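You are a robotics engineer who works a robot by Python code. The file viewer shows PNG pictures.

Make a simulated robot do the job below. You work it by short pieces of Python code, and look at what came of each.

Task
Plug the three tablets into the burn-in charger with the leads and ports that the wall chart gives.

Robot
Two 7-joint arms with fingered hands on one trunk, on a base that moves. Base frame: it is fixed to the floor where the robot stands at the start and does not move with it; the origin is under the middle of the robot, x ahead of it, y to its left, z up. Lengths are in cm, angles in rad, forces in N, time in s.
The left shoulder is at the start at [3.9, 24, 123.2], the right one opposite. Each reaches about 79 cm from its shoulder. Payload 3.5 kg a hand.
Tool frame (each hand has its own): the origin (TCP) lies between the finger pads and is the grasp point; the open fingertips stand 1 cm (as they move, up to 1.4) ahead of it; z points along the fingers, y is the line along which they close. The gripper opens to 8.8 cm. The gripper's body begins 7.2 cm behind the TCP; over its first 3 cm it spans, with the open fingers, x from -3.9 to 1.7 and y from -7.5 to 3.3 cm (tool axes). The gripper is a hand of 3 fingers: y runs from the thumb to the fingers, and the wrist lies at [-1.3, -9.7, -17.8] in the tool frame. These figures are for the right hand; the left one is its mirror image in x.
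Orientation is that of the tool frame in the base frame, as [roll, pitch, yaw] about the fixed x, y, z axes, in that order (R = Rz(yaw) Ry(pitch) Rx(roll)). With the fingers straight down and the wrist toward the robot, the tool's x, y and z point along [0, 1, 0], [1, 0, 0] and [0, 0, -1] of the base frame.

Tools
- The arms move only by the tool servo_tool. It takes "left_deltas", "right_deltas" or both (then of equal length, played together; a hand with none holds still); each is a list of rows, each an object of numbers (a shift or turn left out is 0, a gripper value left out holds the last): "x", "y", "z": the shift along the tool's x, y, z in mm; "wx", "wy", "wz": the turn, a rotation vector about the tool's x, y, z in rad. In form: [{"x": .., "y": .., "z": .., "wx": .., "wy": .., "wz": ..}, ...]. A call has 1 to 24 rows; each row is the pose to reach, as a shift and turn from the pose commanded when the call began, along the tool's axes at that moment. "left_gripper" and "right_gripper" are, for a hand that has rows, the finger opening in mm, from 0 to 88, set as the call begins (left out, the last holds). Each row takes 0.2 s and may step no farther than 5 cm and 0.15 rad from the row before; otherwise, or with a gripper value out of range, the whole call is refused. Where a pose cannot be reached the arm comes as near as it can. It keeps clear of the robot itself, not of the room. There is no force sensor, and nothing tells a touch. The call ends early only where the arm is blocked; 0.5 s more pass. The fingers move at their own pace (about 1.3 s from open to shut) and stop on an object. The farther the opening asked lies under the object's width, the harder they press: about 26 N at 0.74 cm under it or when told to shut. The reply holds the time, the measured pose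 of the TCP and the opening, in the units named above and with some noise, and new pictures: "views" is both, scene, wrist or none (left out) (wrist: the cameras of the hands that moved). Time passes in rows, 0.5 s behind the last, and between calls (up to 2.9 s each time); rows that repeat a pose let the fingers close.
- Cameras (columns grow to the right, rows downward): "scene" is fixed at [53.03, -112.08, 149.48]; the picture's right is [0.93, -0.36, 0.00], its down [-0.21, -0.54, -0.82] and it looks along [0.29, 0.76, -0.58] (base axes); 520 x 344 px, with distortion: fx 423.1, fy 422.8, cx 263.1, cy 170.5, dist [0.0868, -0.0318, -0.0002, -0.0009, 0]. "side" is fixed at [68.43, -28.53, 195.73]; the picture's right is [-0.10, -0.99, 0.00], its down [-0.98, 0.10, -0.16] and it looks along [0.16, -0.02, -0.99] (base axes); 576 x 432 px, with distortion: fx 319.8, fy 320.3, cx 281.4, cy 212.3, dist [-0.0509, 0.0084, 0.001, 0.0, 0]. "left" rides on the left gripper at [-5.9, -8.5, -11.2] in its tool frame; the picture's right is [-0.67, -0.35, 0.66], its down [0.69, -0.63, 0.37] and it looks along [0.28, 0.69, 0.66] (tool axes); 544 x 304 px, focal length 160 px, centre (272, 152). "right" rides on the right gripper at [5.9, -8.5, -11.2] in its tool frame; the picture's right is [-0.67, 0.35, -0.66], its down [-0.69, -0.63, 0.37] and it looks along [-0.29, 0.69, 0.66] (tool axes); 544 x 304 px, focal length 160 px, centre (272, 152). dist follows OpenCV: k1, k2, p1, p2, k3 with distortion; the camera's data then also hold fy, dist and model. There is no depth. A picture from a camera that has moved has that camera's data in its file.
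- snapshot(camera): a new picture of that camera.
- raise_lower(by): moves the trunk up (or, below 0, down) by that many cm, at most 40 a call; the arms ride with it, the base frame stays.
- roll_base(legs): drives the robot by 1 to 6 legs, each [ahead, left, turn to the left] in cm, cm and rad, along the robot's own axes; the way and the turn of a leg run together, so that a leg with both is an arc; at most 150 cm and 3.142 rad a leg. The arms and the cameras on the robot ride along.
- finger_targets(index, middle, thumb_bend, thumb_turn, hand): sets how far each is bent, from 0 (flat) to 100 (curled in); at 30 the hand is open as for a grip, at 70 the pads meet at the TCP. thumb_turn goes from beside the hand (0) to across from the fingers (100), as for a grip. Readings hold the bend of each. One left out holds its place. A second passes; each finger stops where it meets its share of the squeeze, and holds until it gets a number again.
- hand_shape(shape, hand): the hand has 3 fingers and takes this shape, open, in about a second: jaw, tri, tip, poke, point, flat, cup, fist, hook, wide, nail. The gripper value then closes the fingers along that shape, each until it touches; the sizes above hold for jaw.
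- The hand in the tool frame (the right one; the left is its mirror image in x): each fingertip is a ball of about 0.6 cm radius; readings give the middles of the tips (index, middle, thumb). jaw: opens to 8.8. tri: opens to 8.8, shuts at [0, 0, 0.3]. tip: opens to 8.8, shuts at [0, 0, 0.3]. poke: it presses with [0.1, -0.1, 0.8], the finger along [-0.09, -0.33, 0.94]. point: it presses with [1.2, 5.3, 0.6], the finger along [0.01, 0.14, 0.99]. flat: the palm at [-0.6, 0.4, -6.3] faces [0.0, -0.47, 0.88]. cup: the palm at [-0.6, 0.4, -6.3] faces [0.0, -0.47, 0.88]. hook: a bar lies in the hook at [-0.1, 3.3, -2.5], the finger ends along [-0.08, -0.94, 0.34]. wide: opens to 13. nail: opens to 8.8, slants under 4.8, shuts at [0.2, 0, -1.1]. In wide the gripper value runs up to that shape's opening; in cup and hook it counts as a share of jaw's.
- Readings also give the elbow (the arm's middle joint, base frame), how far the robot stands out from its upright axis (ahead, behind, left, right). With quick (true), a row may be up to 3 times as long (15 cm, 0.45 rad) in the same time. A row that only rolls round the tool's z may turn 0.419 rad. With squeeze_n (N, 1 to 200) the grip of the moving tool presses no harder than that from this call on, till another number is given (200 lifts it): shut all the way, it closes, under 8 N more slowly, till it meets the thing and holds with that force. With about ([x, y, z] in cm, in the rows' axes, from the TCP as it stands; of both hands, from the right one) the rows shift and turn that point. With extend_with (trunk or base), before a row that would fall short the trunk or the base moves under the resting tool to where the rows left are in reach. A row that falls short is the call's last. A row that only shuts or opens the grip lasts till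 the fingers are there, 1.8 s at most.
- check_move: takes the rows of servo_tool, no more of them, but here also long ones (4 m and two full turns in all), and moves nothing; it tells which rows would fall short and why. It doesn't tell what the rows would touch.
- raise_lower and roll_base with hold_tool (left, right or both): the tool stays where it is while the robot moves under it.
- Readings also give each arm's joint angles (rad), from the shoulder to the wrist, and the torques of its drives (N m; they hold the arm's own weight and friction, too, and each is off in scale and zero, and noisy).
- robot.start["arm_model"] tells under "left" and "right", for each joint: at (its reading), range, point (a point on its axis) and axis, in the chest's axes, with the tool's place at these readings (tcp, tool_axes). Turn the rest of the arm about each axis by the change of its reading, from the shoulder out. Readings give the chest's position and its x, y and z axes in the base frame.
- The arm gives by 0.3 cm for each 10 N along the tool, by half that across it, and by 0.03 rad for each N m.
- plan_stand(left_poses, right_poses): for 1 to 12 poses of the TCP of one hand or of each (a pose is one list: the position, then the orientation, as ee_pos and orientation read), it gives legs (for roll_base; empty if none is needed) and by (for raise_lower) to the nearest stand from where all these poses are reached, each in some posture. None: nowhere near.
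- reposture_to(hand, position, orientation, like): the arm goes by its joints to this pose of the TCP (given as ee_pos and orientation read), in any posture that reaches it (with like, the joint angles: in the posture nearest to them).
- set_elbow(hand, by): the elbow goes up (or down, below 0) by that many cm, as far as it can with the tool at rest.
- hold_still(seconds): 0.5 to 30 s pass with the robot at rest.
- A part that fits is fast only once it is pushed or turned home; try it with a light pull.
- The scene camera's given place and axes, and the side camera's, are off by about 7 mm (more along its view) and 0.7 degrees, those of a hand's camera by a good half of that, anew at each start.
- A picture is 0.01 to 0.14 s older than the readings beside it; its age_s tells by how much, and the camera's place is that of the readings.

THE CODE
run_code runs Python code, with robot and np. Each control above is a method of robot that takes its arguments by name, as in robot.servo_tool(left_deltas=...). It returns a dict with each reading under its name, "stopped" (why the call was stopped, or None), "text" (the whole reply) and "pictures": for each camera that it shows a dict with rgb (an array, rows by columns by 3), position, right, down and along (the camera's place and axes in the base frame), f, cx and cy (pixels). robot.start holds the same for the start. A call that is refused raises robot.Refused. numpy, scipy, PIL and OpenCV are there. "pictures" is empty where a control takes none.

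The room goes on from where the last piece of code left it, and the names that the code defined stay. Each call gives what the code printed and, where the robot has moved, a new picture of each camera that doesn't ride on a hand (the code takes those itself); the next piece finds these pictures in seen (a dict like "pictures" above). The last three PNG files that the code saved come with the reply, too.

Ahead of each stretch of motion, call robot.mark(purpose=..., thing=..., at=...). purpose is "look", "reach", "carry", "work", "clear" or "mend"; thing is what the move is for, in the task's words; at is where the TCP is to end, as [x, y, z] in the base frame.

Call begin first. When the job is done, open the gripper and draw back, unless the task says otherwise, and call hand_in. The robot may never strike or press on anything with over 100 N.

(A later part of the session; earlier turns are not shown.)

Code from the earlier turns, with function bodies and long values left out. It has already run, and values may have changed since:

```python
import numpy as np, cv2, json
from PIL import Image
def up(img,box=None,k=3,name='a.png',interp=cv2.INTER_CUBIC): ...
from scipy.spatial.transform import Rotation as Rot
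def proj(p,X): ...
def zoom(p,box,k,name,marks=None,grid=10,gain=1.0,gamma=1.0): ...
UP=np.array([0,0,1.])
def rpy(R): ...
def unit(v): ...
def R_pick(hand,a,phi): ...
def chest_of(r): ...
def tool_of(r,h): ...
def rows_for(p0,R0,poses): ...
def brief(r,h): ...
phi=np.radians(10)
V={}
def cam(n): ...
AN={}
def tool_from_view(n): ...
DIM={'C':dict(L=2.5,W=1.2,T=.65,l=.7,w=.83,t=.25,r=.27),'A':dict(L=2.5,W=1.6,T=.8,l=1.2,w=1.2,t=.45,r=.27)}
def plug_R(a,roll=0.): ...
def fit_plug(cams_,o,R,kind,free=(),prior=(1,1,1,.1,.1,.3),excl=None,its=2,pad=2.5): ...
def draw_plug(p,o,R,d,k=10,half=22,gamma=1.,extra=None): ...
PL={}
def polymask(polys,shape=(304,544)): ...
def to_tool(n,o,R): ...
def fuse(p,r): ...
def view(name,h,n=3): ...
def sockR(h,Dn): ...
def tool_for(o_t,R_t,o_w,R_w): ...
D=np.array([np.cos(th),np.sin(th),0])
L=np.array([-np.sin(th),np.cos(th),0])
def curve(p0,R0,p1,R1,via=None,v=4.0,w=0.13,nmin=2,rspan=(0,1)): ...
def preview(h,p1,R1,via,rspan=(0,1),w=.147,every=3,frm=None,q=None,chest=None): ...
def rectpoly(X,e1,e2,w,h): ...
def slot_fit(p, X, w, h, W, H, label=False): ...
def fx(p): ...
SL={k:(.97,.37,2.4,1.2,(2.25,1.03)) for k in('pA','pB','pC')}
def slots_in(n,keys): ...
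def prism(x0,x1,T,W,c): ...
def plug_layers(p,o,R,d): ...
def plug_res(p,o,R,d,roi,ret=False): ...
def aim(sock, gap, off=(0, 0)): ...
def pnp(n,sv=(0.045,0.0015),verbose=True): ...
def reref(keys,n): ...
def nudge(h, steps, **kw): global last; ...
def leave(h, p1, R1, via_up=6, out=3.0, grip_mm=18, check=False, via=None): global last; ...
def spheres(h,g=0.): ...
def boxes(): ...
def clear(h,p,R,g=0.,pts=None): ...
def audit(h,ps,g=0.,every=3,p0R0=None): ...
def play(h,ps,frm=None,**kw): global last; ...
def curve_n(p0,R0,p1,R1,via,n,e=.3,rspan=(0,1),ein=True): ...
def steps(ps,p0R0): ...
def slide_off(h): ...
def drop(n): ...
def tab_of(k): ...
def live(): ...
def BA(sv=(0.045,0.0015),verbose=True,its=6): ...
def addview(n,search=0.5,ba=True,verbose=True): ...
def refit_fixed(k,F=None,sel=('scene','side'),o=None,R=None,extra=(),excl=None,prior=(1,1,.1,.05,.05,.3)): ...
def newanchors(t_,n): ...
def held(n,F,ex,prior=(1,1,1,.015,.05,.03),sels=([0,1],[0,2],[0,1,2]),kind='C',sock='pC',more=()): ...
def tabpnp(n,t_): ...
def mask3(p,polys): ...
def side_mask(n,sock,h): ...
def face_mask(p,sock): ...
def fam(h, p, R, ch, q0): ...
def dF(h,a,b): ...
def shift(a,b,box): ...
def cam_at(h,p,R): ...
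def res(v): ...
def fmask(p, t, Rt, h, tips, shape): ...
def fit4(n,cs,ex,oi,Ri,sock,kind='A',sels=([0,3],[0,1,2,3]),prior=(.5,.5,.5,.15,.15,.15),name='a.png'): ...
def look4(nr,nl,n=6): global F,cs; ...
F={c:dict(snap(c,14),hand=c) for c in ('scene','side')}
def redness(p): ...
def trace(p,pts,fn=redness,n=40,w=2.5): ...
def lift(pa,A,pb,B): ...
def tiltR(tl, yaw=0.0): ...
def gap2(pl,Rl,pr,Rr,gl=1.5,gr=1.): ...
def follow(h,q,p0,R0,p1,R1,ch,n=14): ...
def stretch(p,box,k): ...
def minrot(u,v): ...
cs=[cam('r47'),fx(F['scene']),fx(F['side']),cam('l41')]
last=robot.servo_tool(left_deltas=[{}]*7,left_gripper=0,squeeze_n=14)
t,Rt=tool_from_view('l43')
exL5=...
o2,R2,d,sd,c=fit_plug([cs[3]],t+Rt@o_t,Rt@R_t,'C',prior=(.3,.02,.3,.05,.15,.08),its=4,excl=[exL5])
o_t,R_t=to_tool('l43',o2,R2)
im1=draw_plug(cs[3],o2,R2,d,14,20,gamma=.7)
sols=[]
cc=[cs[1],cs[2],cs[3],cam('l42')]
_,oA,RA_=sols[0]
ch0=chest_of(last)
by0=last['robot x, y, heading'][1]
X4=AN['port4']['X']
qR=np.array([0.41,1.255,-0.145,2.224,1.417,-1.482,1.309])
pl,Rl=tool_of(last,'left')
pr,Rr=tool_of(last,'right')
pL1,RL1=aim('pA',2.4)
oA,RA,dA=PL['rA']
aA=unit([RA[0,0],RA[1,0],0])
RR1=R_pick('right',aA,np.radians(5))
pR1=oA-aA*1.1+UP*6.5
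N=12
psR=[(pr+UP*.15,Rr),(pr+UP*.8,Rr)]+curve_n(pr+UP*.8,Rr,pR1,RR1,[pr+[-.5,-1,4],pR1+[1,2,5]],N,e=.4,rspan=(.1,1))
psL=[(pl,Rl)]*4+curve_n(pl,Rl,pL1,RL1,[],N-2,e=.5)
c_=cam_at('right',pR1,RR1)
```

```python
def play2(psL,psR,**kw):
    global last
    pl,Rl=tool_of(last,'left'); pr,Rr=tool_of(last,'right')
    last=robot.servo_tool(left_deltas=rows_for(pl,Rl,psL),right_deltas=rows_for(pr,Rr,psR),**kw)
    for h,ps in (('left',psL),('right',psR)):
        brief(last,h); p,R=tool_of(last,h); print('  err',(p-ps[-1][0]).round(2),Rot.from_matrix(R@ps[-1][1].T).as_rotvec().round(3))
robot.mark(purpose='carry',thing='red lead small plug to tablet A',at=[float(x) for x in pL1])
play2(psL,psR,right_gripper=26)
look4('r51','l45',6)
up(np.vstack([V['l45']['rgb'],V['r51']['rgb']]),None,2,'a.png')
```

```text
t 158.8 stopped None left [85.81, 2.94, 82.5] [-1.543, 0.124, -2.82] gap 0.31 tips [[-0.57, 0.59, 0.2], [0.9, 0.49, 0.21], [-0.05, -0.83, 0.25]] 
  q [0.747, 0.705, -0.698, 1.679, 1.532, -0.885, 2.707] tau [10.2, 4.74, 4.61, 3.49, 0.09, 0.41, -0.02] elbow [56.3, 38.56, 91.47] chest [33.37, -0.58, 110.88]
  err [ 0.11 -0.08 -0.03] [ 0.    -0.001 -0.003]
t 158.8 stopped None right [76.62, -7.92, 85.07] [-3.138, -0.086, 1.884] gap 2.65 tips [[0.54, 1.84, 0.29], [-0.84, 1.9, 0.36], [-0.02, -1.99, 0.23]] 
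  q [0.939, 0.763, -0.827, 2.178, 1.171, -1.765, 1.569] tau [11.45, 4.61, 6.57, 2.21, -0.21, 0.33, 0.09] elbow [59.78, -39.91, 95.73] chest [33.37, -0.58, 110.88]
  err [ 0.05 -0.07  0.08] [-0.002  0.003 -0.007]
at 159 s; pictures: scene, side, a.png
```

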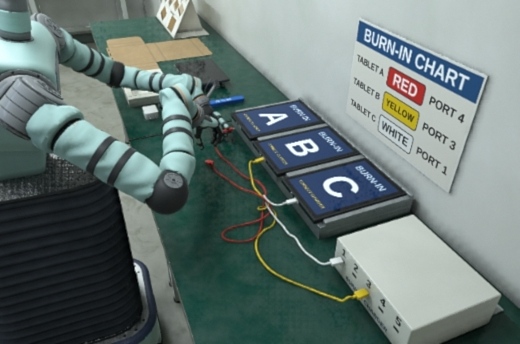

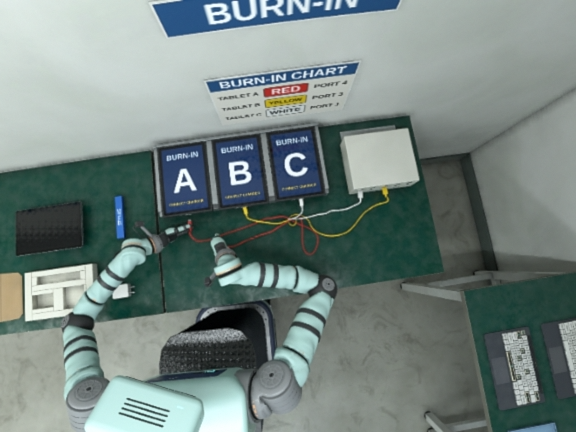

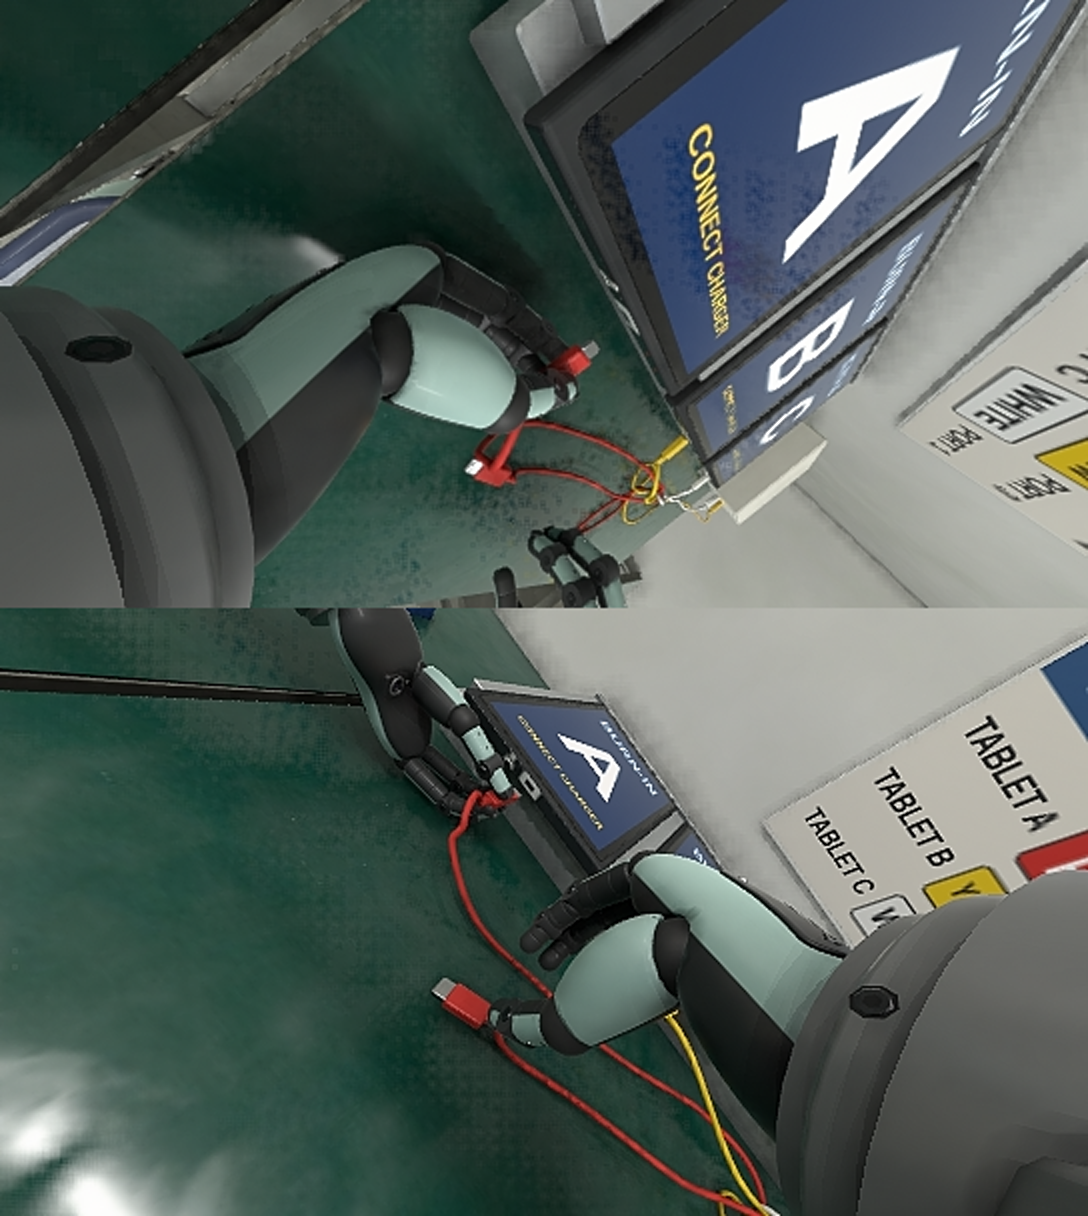

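```python
for n in ('l45','r51'):
    uv,Xc,wh=slot_fit(cam(n),AN['pA']['X'],*SL['pA']); d=Xc-AN['pA']['X']; print(n,uv.round(1),'L %.2f up %.2f'%(d@L,d[2]),wh)
t,Rt=tool_from_view('l45'); o0=t+Rt@o_t; R0=Rt@R_t
ims=[draw_plug(p,o0,R0,DIM['C'],12,24,gamma=.8,extra=[tuple(proj(p,AN['pA']['X'])[0])]) for p in cs]
Image.fromarray(np.vstack([np.hstack(ims[:2]),np.hstack(ims[2:])])).save('a.png')
zoom(cs[3],(255,125,335,215),11,'b.png',gamma=.8,marks=[tuple(proj(cs[3],AN['pA']['X'])[0])])
```

```text
l45 [312.4 160.2] L -0.29 up -0.17 (np.float64(0.95), np.float64(0.44))
r51 [264.4  88.3] L -0.02 up 0.05 (np.float64(1.02), np.float64(0.37))
at 159 s; pictures: a.png, b.png
```

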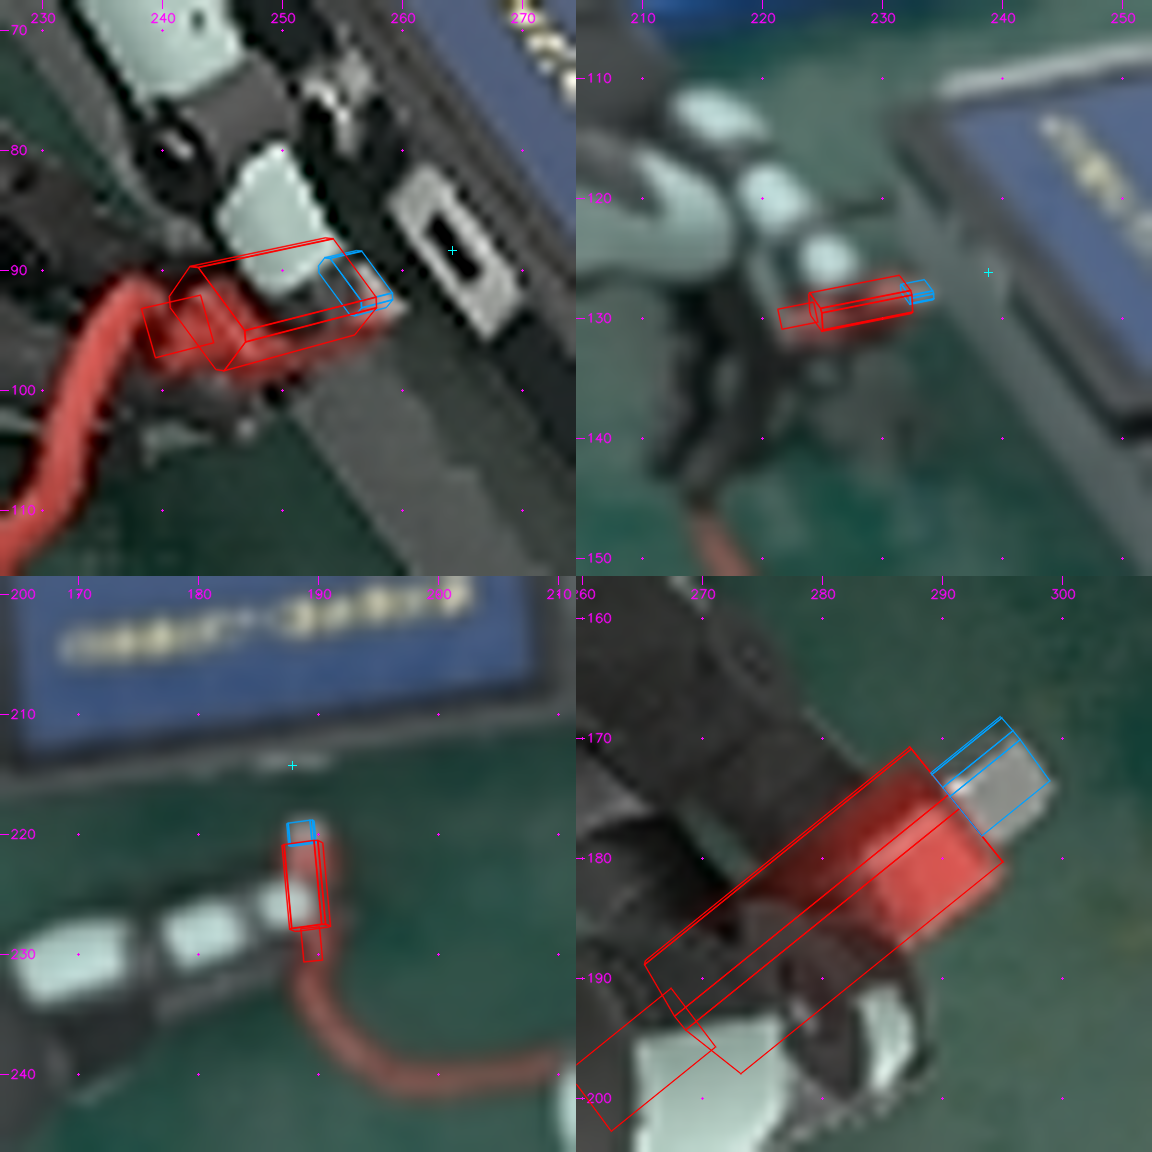

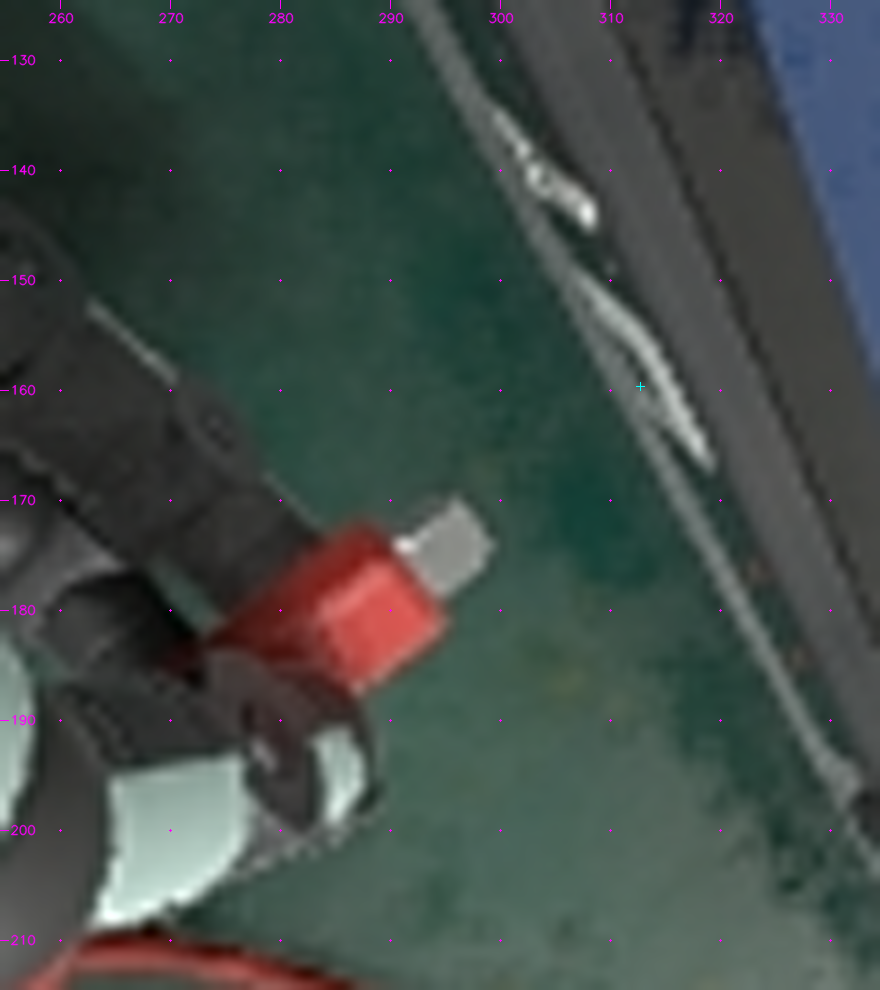

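```python
exl=polymask([[(255,186),(268,183.5),(275,183),(284,185),(288.5,190),(290,200),(280,215),(250,215)]])
exr=polymask([[(243,84),(250,78),(255,87),(256,91),(254,95),(250,95.5),(247,94),(243.5,88.5)]])
t,Rt=tool_from_view('l45')
exs=[exr,fmask(cs[1],t,Rt,'left',last['left_fingertips'],cs[1]['rgb'].shape[:2]),fmask(cs[2],t,Rt,'left',last['left_fingertips'],cs[2]['rgb'].shape[:2]),exl]
o1=o0-L*.18-UP*.08
for pri in ((.5,.5,.5,.15,.1,.1),(.5,.5,.5,.05,.05,.05)):
    o2,R2=fit4('l45',cs,exs,o1,R0,'pA','C',sels=([0,3],[1,2,3],[0,1,2,3]),prior=pri)
ims=[draw_plug(p,o2,R2,DIM['C'],14,20,gamma=.8,extra=[tuple(proj(p,AN['pA']['X'])[0])]) for p in cs]
Image.fromarray(np.vstack([np.hstack(ims[:2]),np.hstack(ims[2:])])).save('a.png')
```

```text
[0, 3] nose [-1.72 -0.23 -0.18] rpy [-10.4  -0.2  -0.1] [0.01  0.01  0.014] 444 tool [-1.51  0.03  0.75]
[1, 2, 3] nose [-1.72 -0.23 -0.15] rpy [-10.2  -1.7  -1.3] [0.01  0.025 0.037] 321 tool [-1.51  0.01  0.73]
[0, 1, 2, 3] nose [-1.72 -0.23 -0.18] rpy [-9.8 -0.3 -0.2] [0.01  0.009 0.013] 498 tool [-1.51  0.03  0.75]
[0, 3] nose [-1.72 -0.23 -0.18] rpy [-9.  -0.3 -0.2] [0.005 0.01  0.016] 449 tool [-1.51  0.03  0.75]
[1, 2, 3] nose [-1.72 -0.23 -0.16] rpy [-7.4 -1.  -0.8] [0.011 0.024 0.037] 324 tool [-1.52  0.02  0.73]
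[0, 1, 2, 3] nose [-1.72 -0.23 -0.17] rpy [-8.8 -0.9 -0.1] [0.01  0.011 0.017] 505 tool [-1.52  0.03  0.74]
at 159 s; pictures: a.png
```

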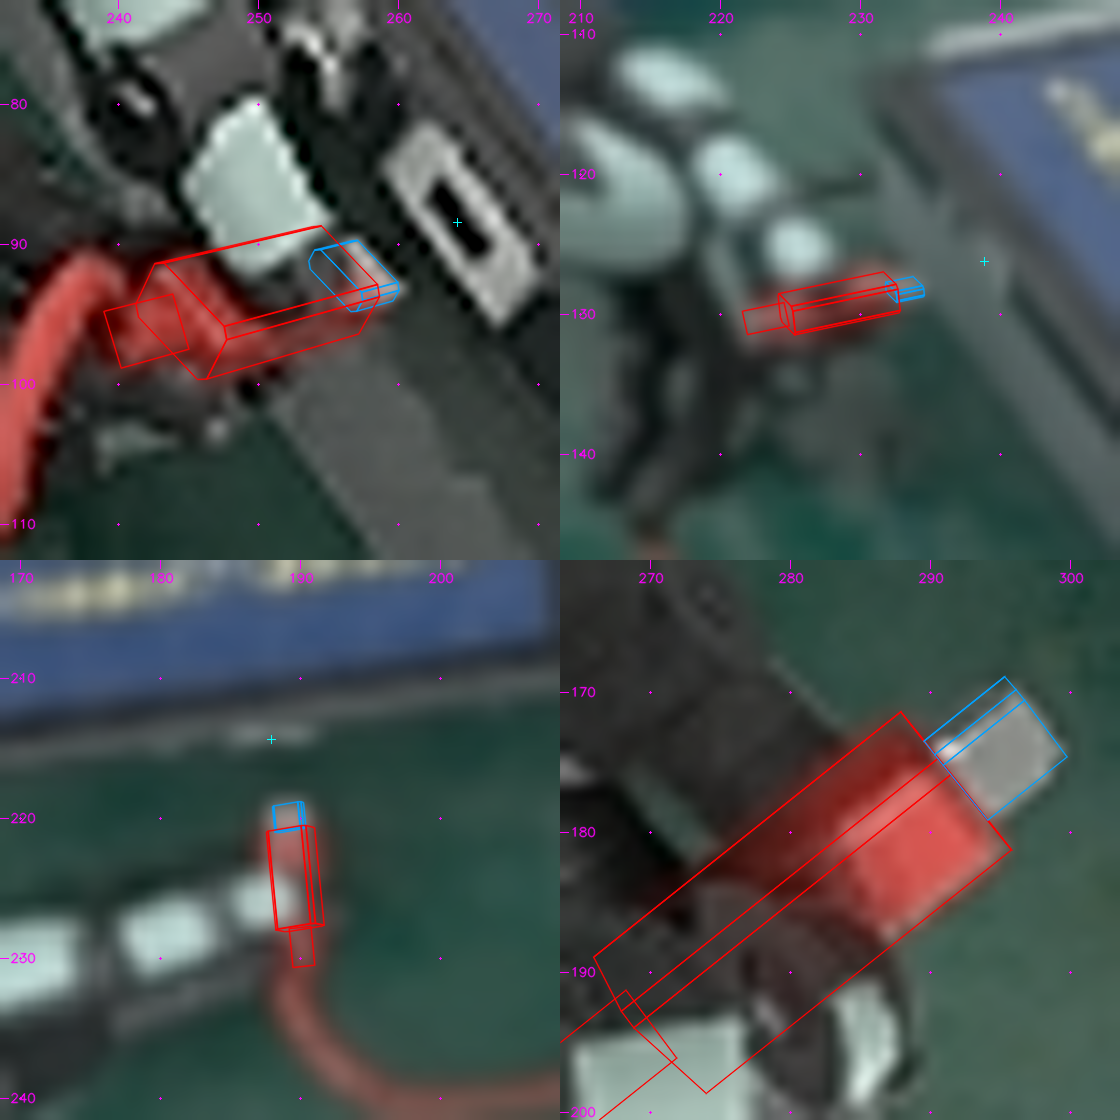

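```python
def overlay(p,polys,box,k,name=None,gamma=.8,cols=None):
    x0,y0,x1,y1=box; im=zoom(p,box,k,None,gamma=gamma)
    for i,q in enumerate(polys):
        f=proj(p,q); cv2.polylines(im,[np.round(((f-[x0,y0]+.5)*k-.5)*16).astype(np.int32)],True,(cols or [(255,0,0),(0,255,255),(0,255,0),(255,255,0)])[i%4],1,cv2.LINE_AA,shift=4)
    if name: Image.fromarray(im).save(name)
    return im
X=AN['pA']['X']; polys=[rectpoly(X,-L,-UP,2.25,1.03),rectpoly(X,-L,-UP,.97,.37)]
ims=[]
for p in cs:
    c=proj(p,X)[0].astype(int); ims.append(overlay(p,polys,(c[0]-18,c[1]-18,c[0]+18,c[1]+18),16))
Image.fromarray(np.vstack([np.hstack(ims[:2]),np.hstack(ims[2:])])).save('a.png')
for n in ('l45','r51'):
    p=cam(n); ks=[k for k in AN if k.startswith(('sA','letA','cA','nA'))]
    zz=proj(p,np.array([AN[k]['X'] for k in ks]))
```

```text
at 159 s; pictures: a.png
```

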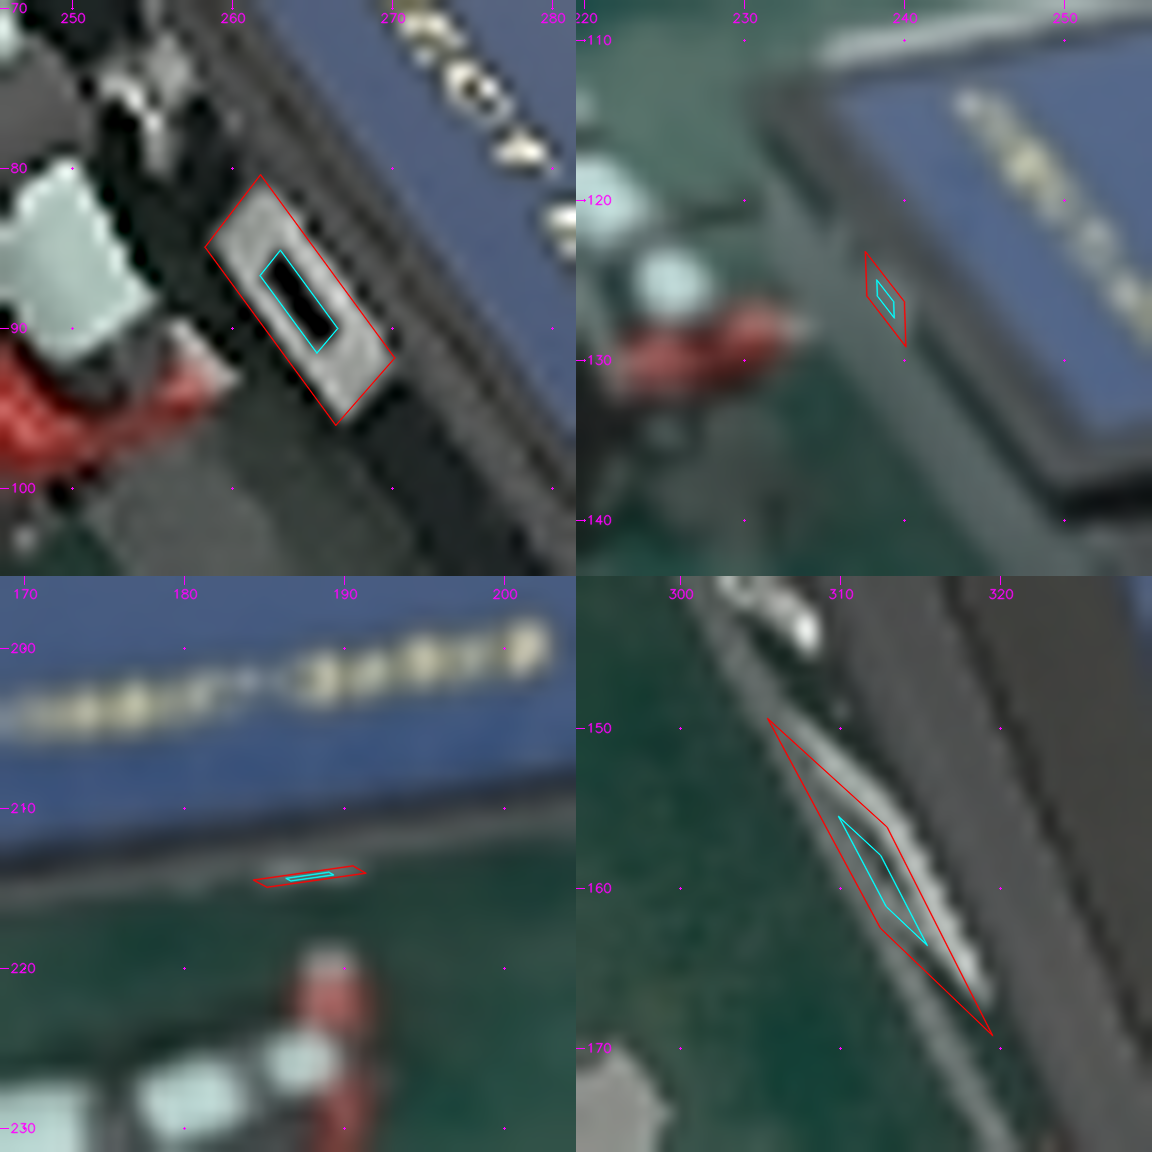

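```python
o_t,R_t=to_tool('l45',o2,R2)
# offset between the reading and the fused camera-based tool pose
t,Rt=tool_from_view('l45'); pl,Rl=tool_of(last,'left'); print((t-pl).round(3))
p1,R1=aim('pA',1.1,(0,0.03))
ps=curve_n(pl,Rl,p1,R1,[],4,e=.5); print(steps(ps,(pl,Rl))); audit('left',ps,.4,every=4)
play('left',ps)
look4('r52','l46',6)
t,Rt=tool_from_view('l46'); o0=t+Rt@o_t; R0=Rt@R_t
ims=[draw_plug(p,o0,R0,DIM['C'],14,20,gamma=.8,extra=[tuple(proj(p,AN['pA']['X'])[0])]) for p in cs]
Image.fromarray(np.vstack([np.hstack(ims[:2]),np.hstack(ims[2:])])).save('a.png')
```

```text
[-0.085  0.053 -0.116]
(np.float64(0.37), 0.046)
3 [87.   3.3 82.7] {'tray': (1.4, 3), 'charger': (58.6, 2), 'table': (1.3, 6)} elb [59. 38. 93.] [ 0.86  0.72 -0.76  1.66  1.48 -1.02  2.86] 0.0
4 every row is in reach
t 160.0 stopped None left [86.82, 3.27, 82.54] [-1.697, 0.155, -2.833] gap 0.29 tips [[-0.59, 0.68, 0.28], [0.87, 0.59, 0.34], [-0.15, -0.86, 0.2]] 
  q [0.85, 0.73, -0.756, 1.679, 1.47, -1.021, 2.883] tau [10.73, 4.94, 4.7, 3.13, 0.03, 0.31, 0.01] elbow [58.32, 38.4, 93.3] chest [33.39, -0.59, 110.88]
  err [-0.17 -0.02 -0.11] [0.003 0.001 0.007]
at 160 s; pictures: scene, side, a.png
```

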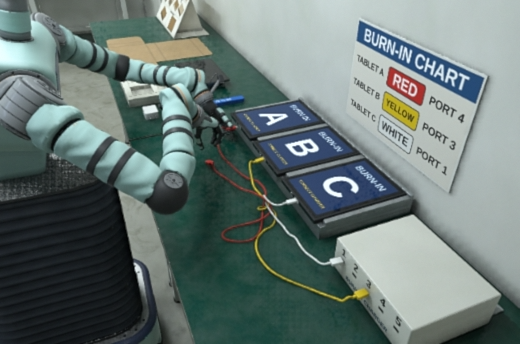

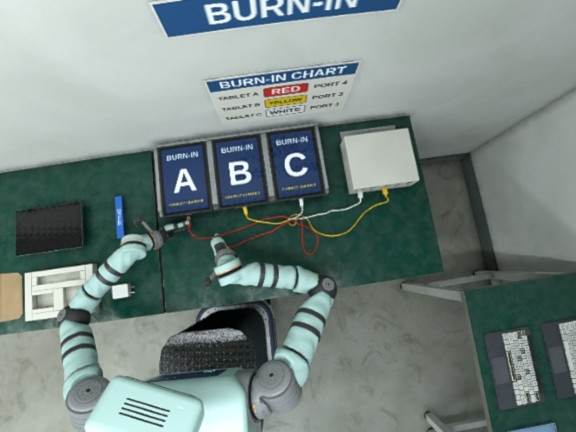

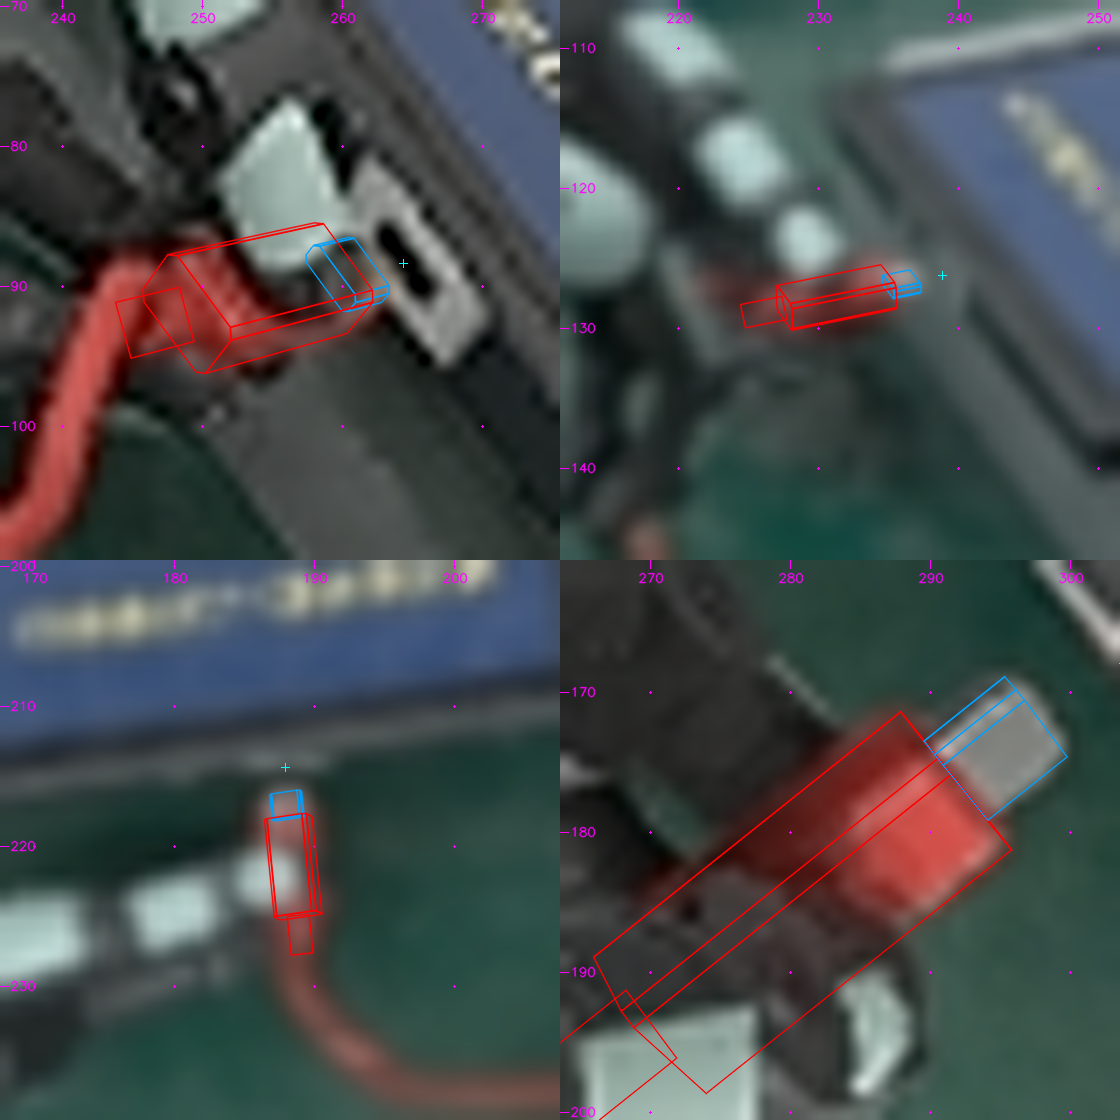

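```python
exl=polymask([[(255,186),(268,184.5),(274,182.5),(284,184),(289.5,189),(291,200),(280,215),(250,215)]])
exr=polymask([[(249,81),(256,75),(261,84),(261.5,88),(259.5,92),(255,92.5),(252,90.5),(249.5,85)],[(259,78),(266,78),(275,92),(268,99),(263.5,92),(263.2,88),(260,85)]])
exs=[exr,fmask(cs[1],t,Rt,'left',last['left_fingertips'],cs[1]['rgb'].shape[:2]),fmask(cs[2],t,Rt,'left',last['left_fingertips'],cs[2]['rgb'].shape[:2]),exl]
for pri in ((.3,.3,.3,.15,.1,.1),(.3,.3,.3,.04,.04,.04)):
    o2,R2=fit4('l46',cs,exs,o0,R0,'pA','C',sels=([0,3],[1,2,3],[0,1,2,3]),prior=pri)
ims=[draw_plug(p,o2,R2,DIM['C'],14,20,gamma=.8,extra=[tuple(proj(p,AN['pA']['X'])[0])]) for p in cs]
Image.fromarray(np.vstack([np.hstack(ims[:2]),np.hstack(ims[2:])])).save('a.png')
X=AN['pA']['X']; polys=[rectpoly(X,-L,-UP,2.25,1.03),rectpoly(X,-L,-UP,.97,.37)]
ims=[]
for p in (cs[0],cs[3]):
    c=proj(p,X)[0].astype(int); ims.append(overlay(p,polys,(c[0]-20,c[1]-18,c[0]+16,c[1]+18),16))
Image.fromarray(np.hstack(ims)).save('b.png')
print((t-tool_of(last,'left')[0]).round(3))
```

```text
[0, 3] nose [-0.62  0.07 -0.05] rpy [-3.5 -0.7 -1.2] [0.01  0.02  0.022] 439 tool [-1.56  0.04  0.73]
[1, 2, 3] nose [-0.62  0.14 -0.  ] rpy [-3.5 -0.9  0.9] [0.01  0.033 0.036] 344 tool [-1.58  0.01  0.68]
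[0, 1, 2, 3] nose [-0.62  0.08 -0.03] rpy [-3.2 -1.4 -1.4] [0.01  0.017 0.019] 531 tool [-1.56  0.03  0.71]
[0, 3] nose [-0.62  0.06 -0.05] rpy [-2.7 -0.5 -1.3] [0.011 0.021 0.023] 441 tool [-1.56  0.05  0.73]
[1, 2, 3] nose [-0.62  0.14 -0.01] rpy [-2.4 -0.5  0.6] [0.01  0.032 0.035] 346 tool [-1.58  0.01  0.68]
[0, 1, 2, 3] nose [-0.62  0.08 -0.03] rpy [-2.1 -1.2 -1.2] [0.011 0.017 0.018] 534 tool [-1.56  0.03  0.71]
[-0.054  0.052  0.044]
at 160 s; pictures: a.png, b.png
```

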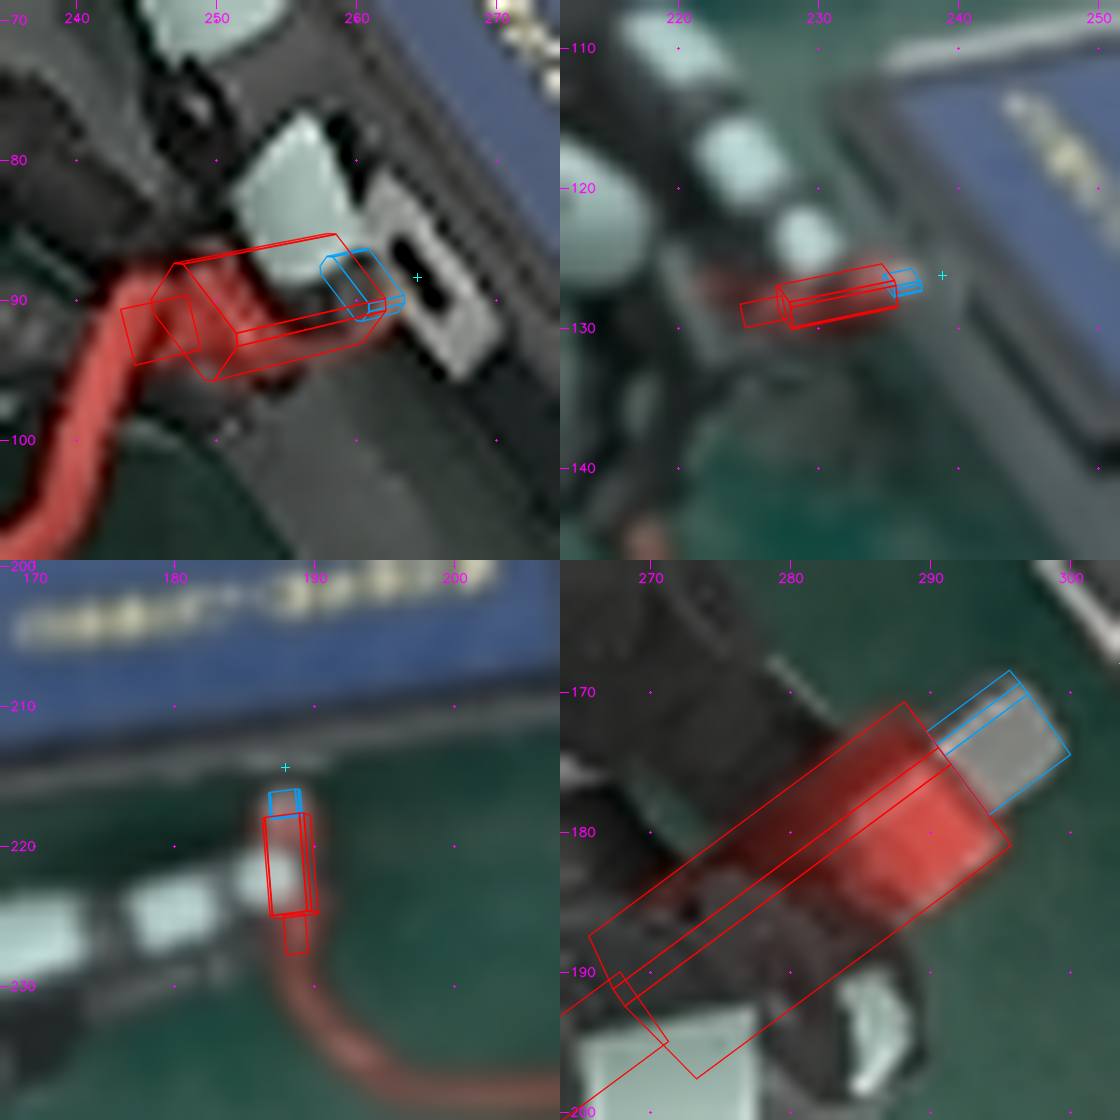

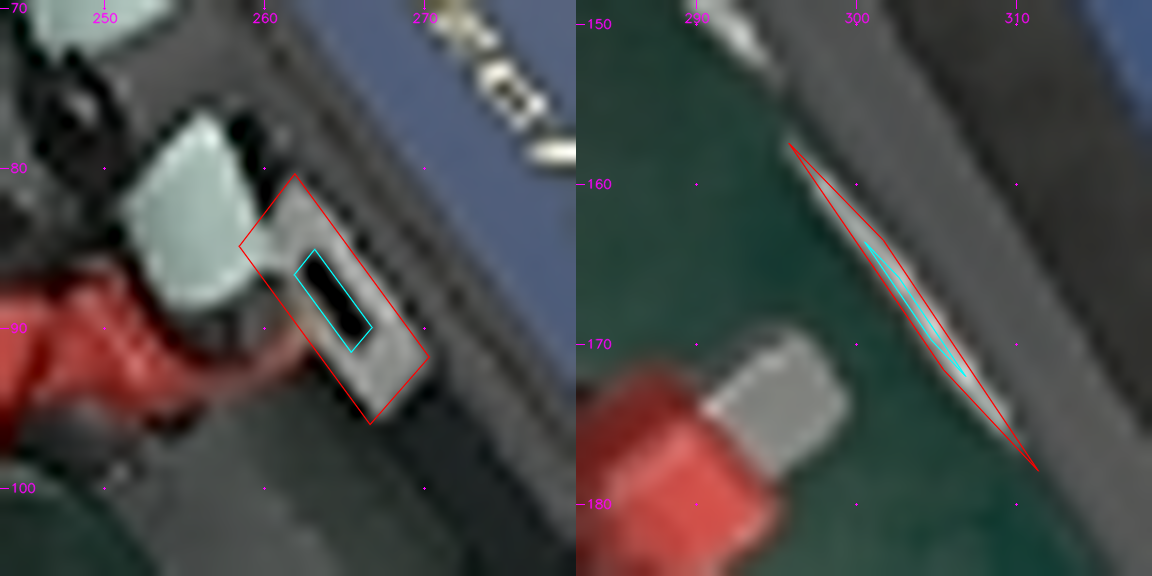

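```python
o_t,R_t=to_tool('l46',o2,R2)
robot.mark(purpose='work',thing='red lead small plug into tablet A',at=[float(x) for x in aim('pA',0.)[0]])
f0=last
off=-L*.04+UP*.05
nudge('left',[off+D*.3,off+D*.6,off+D*.85,off+D*1.05])
look4('r53','l47',6)
t,Rt=tool_from_view('l47'); o0=t+Rt@o_t; R0=Rt@R_t
tip=o0+R0[:,0]*.66-AN['pA']['X']; print('rigid nose',np.array([tip@D,tip@L,tip[2]]).round(2))
ims=[draw_plug(p,o0,R0,DIM['C'],14,20,gamma=.8,extra=[tuple(proj(p,AN['pA']['X'])[0])]) for p in cs]
Image.fromarray(np.vstack([np.hstack(ims[:2]),np.hstack(ims[2:])])).save('a.png')
```

```text
t 161.3 stopped None left [87.76, 3.27, 82.67] [-1.697, 0.152, -2.835] gap 0.34 tips [[-0.64, 0.66, 0.2], [0.87, 0.59, 0.34], [0.06, -0.81, 0.2]] 
  q [0.869, 0.716, -0.754, 1.632, 1.499, -1.023, 2.845] tau [13.39, 5.37, 7.16, 1.48, -0.64, 1.16, 0.2] elbow [58.65, 37.99, 93.59] chest [33.22, -0.56, 110.91]
  moved ahead 0.94 left -0.03 up 0.13
  dF ahead 9.3 left -2.8 up 0.3 [ 2.66  0.43  2.46 -1.65 -0.67  0.85  0.19]
  fk moved ahead 0.82 left 0.01 up 0.06
rigid nose [ 0.27  0.1  -0.06]
at 161 s; pictures: scene, side, a.png
```

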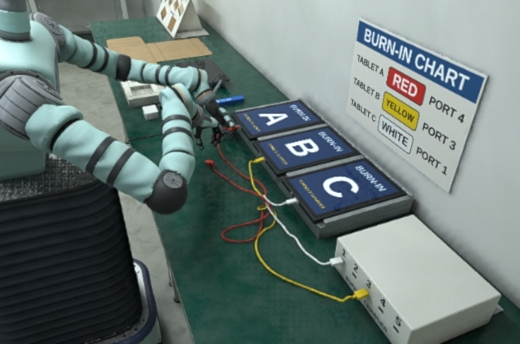

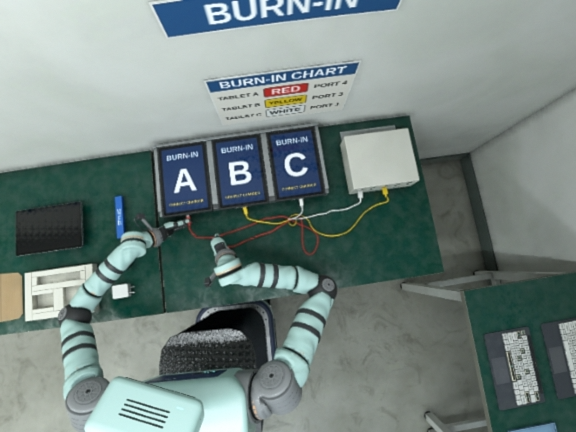

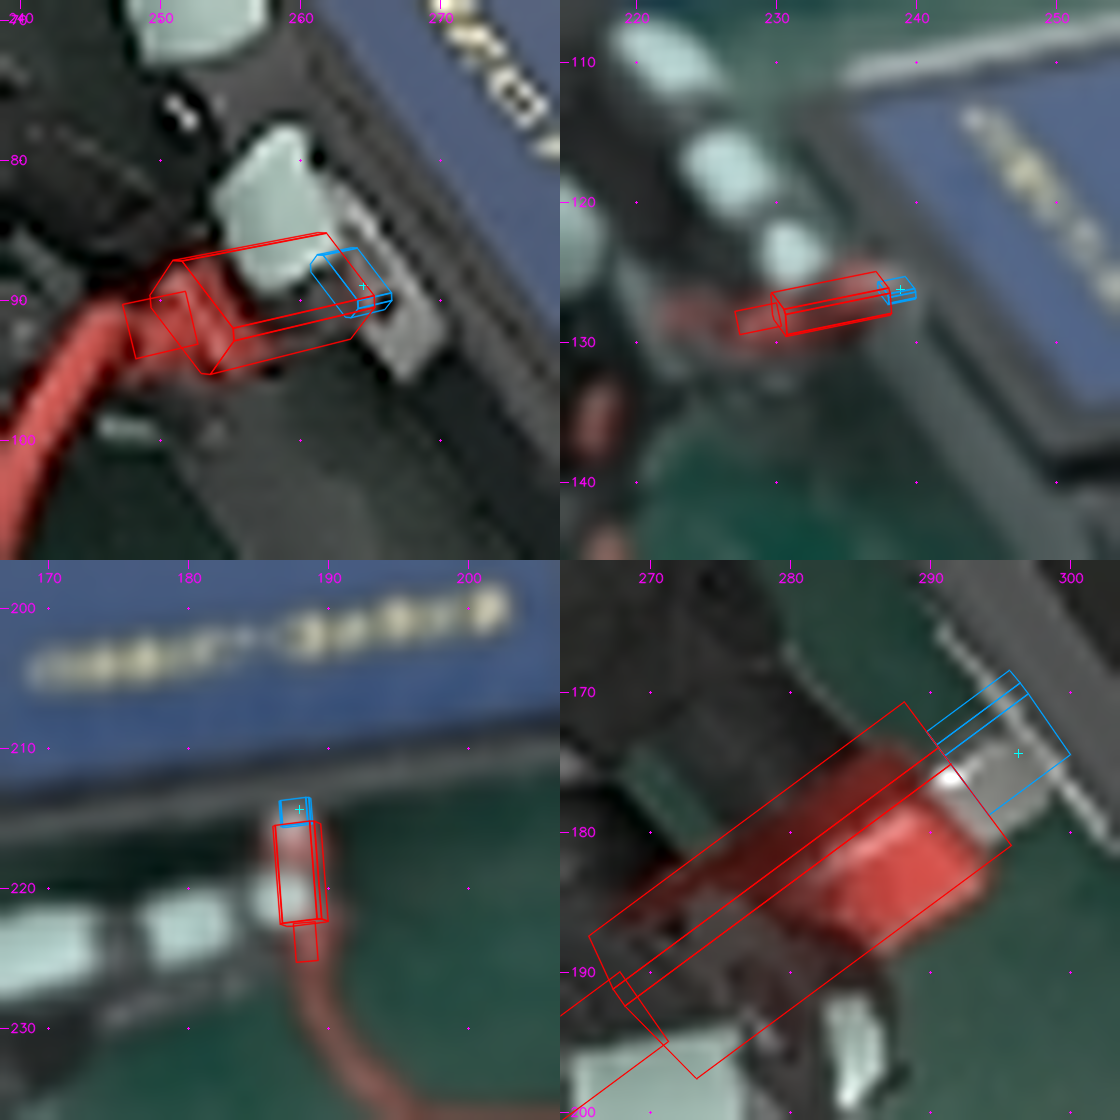

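```python
exl=polymask([[(255,188),(268,186.5),(274,184),(284,187),(289.5,190),(291,200),(280,215),(250,215)],[(287,163),(300,155),(315,180),(302,182.5),(297,175.5),(292,169)]])
exr=polymask([[(253,81),(259,76),(264,85),(264,89),(262,92.5),(258,93),(255.5,90.5),(253.5,85)],[(259,78),(266,78),(275,92),(268,99),(265,93),(263.2,88),(260,85)]])
exs=[exr,fmask(cs[1],t,Rt,'left',last['left_fingertips'],cs[1]['rgb'].shape[:2]),fmask(cs[2],t,Rt,'left',last['left_fingertips'],cs[2]['rgb'].shape[:2]),exl]
Ri=Rot.from_rotvec(-L*.15-D*.2).as_matrix()@R0; oi=o0-D*.25+UP*.15
for pri in ((.3,.3,.3,.2,.2,.2),):
    o2,R2=fit4('l47',cs,exs,oi,Ri,'pA','C',sels=([0,3],[1,2,3],[0,1,2,3]),prior=pri)
ims=[draw_plug(p,o2,R2,DIM['C'],14,20,gamma=.8,extra=[tuple(proj(p,AN['pA']['X'])[0])]) for p in cs]
Image.fromarray(np.vstack([np.hstack(ims[:2]),np.hstack(ims[2:])])).save('a.png')
ims=[]
for p in (cs[0],cs[3],cs[1],cs[2]):
    c=proj(p,X)[0].astype(int); ims.append(zoom(p,(c[0]-24,c[1]-16,c[0]+12,c[1]+20),16,None,grid=0,gamma=.7))
Image.fromarray(np.vstack([np.hstack(ims[:2]),np.hstack(ims[2:])])).save('b.png')
```

```text
[0, 3] nose [0.07 0.22 0.2 ] rpy [-12.4  -6.2   2.3] [0.017 0.041 0.03 ] 357 tool [-1.43 -0.19  0.56]
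[1, 2, 3] nose [0.07 0.18 0.17] rpy [-11.   -7.3   2. ] [0.015 0.038 0.027] 354 tool [-1.41 -0.15  0.6 ]
[0, 1, 2, 3] nose [0.07 0.2  0.18] rpy [-11.4  -6.3   1.7] [0.014 0.028 0.021] 456 tool [-1.42 -0.17  0.58]
at 161 s; pictures: a.png, b.png
```

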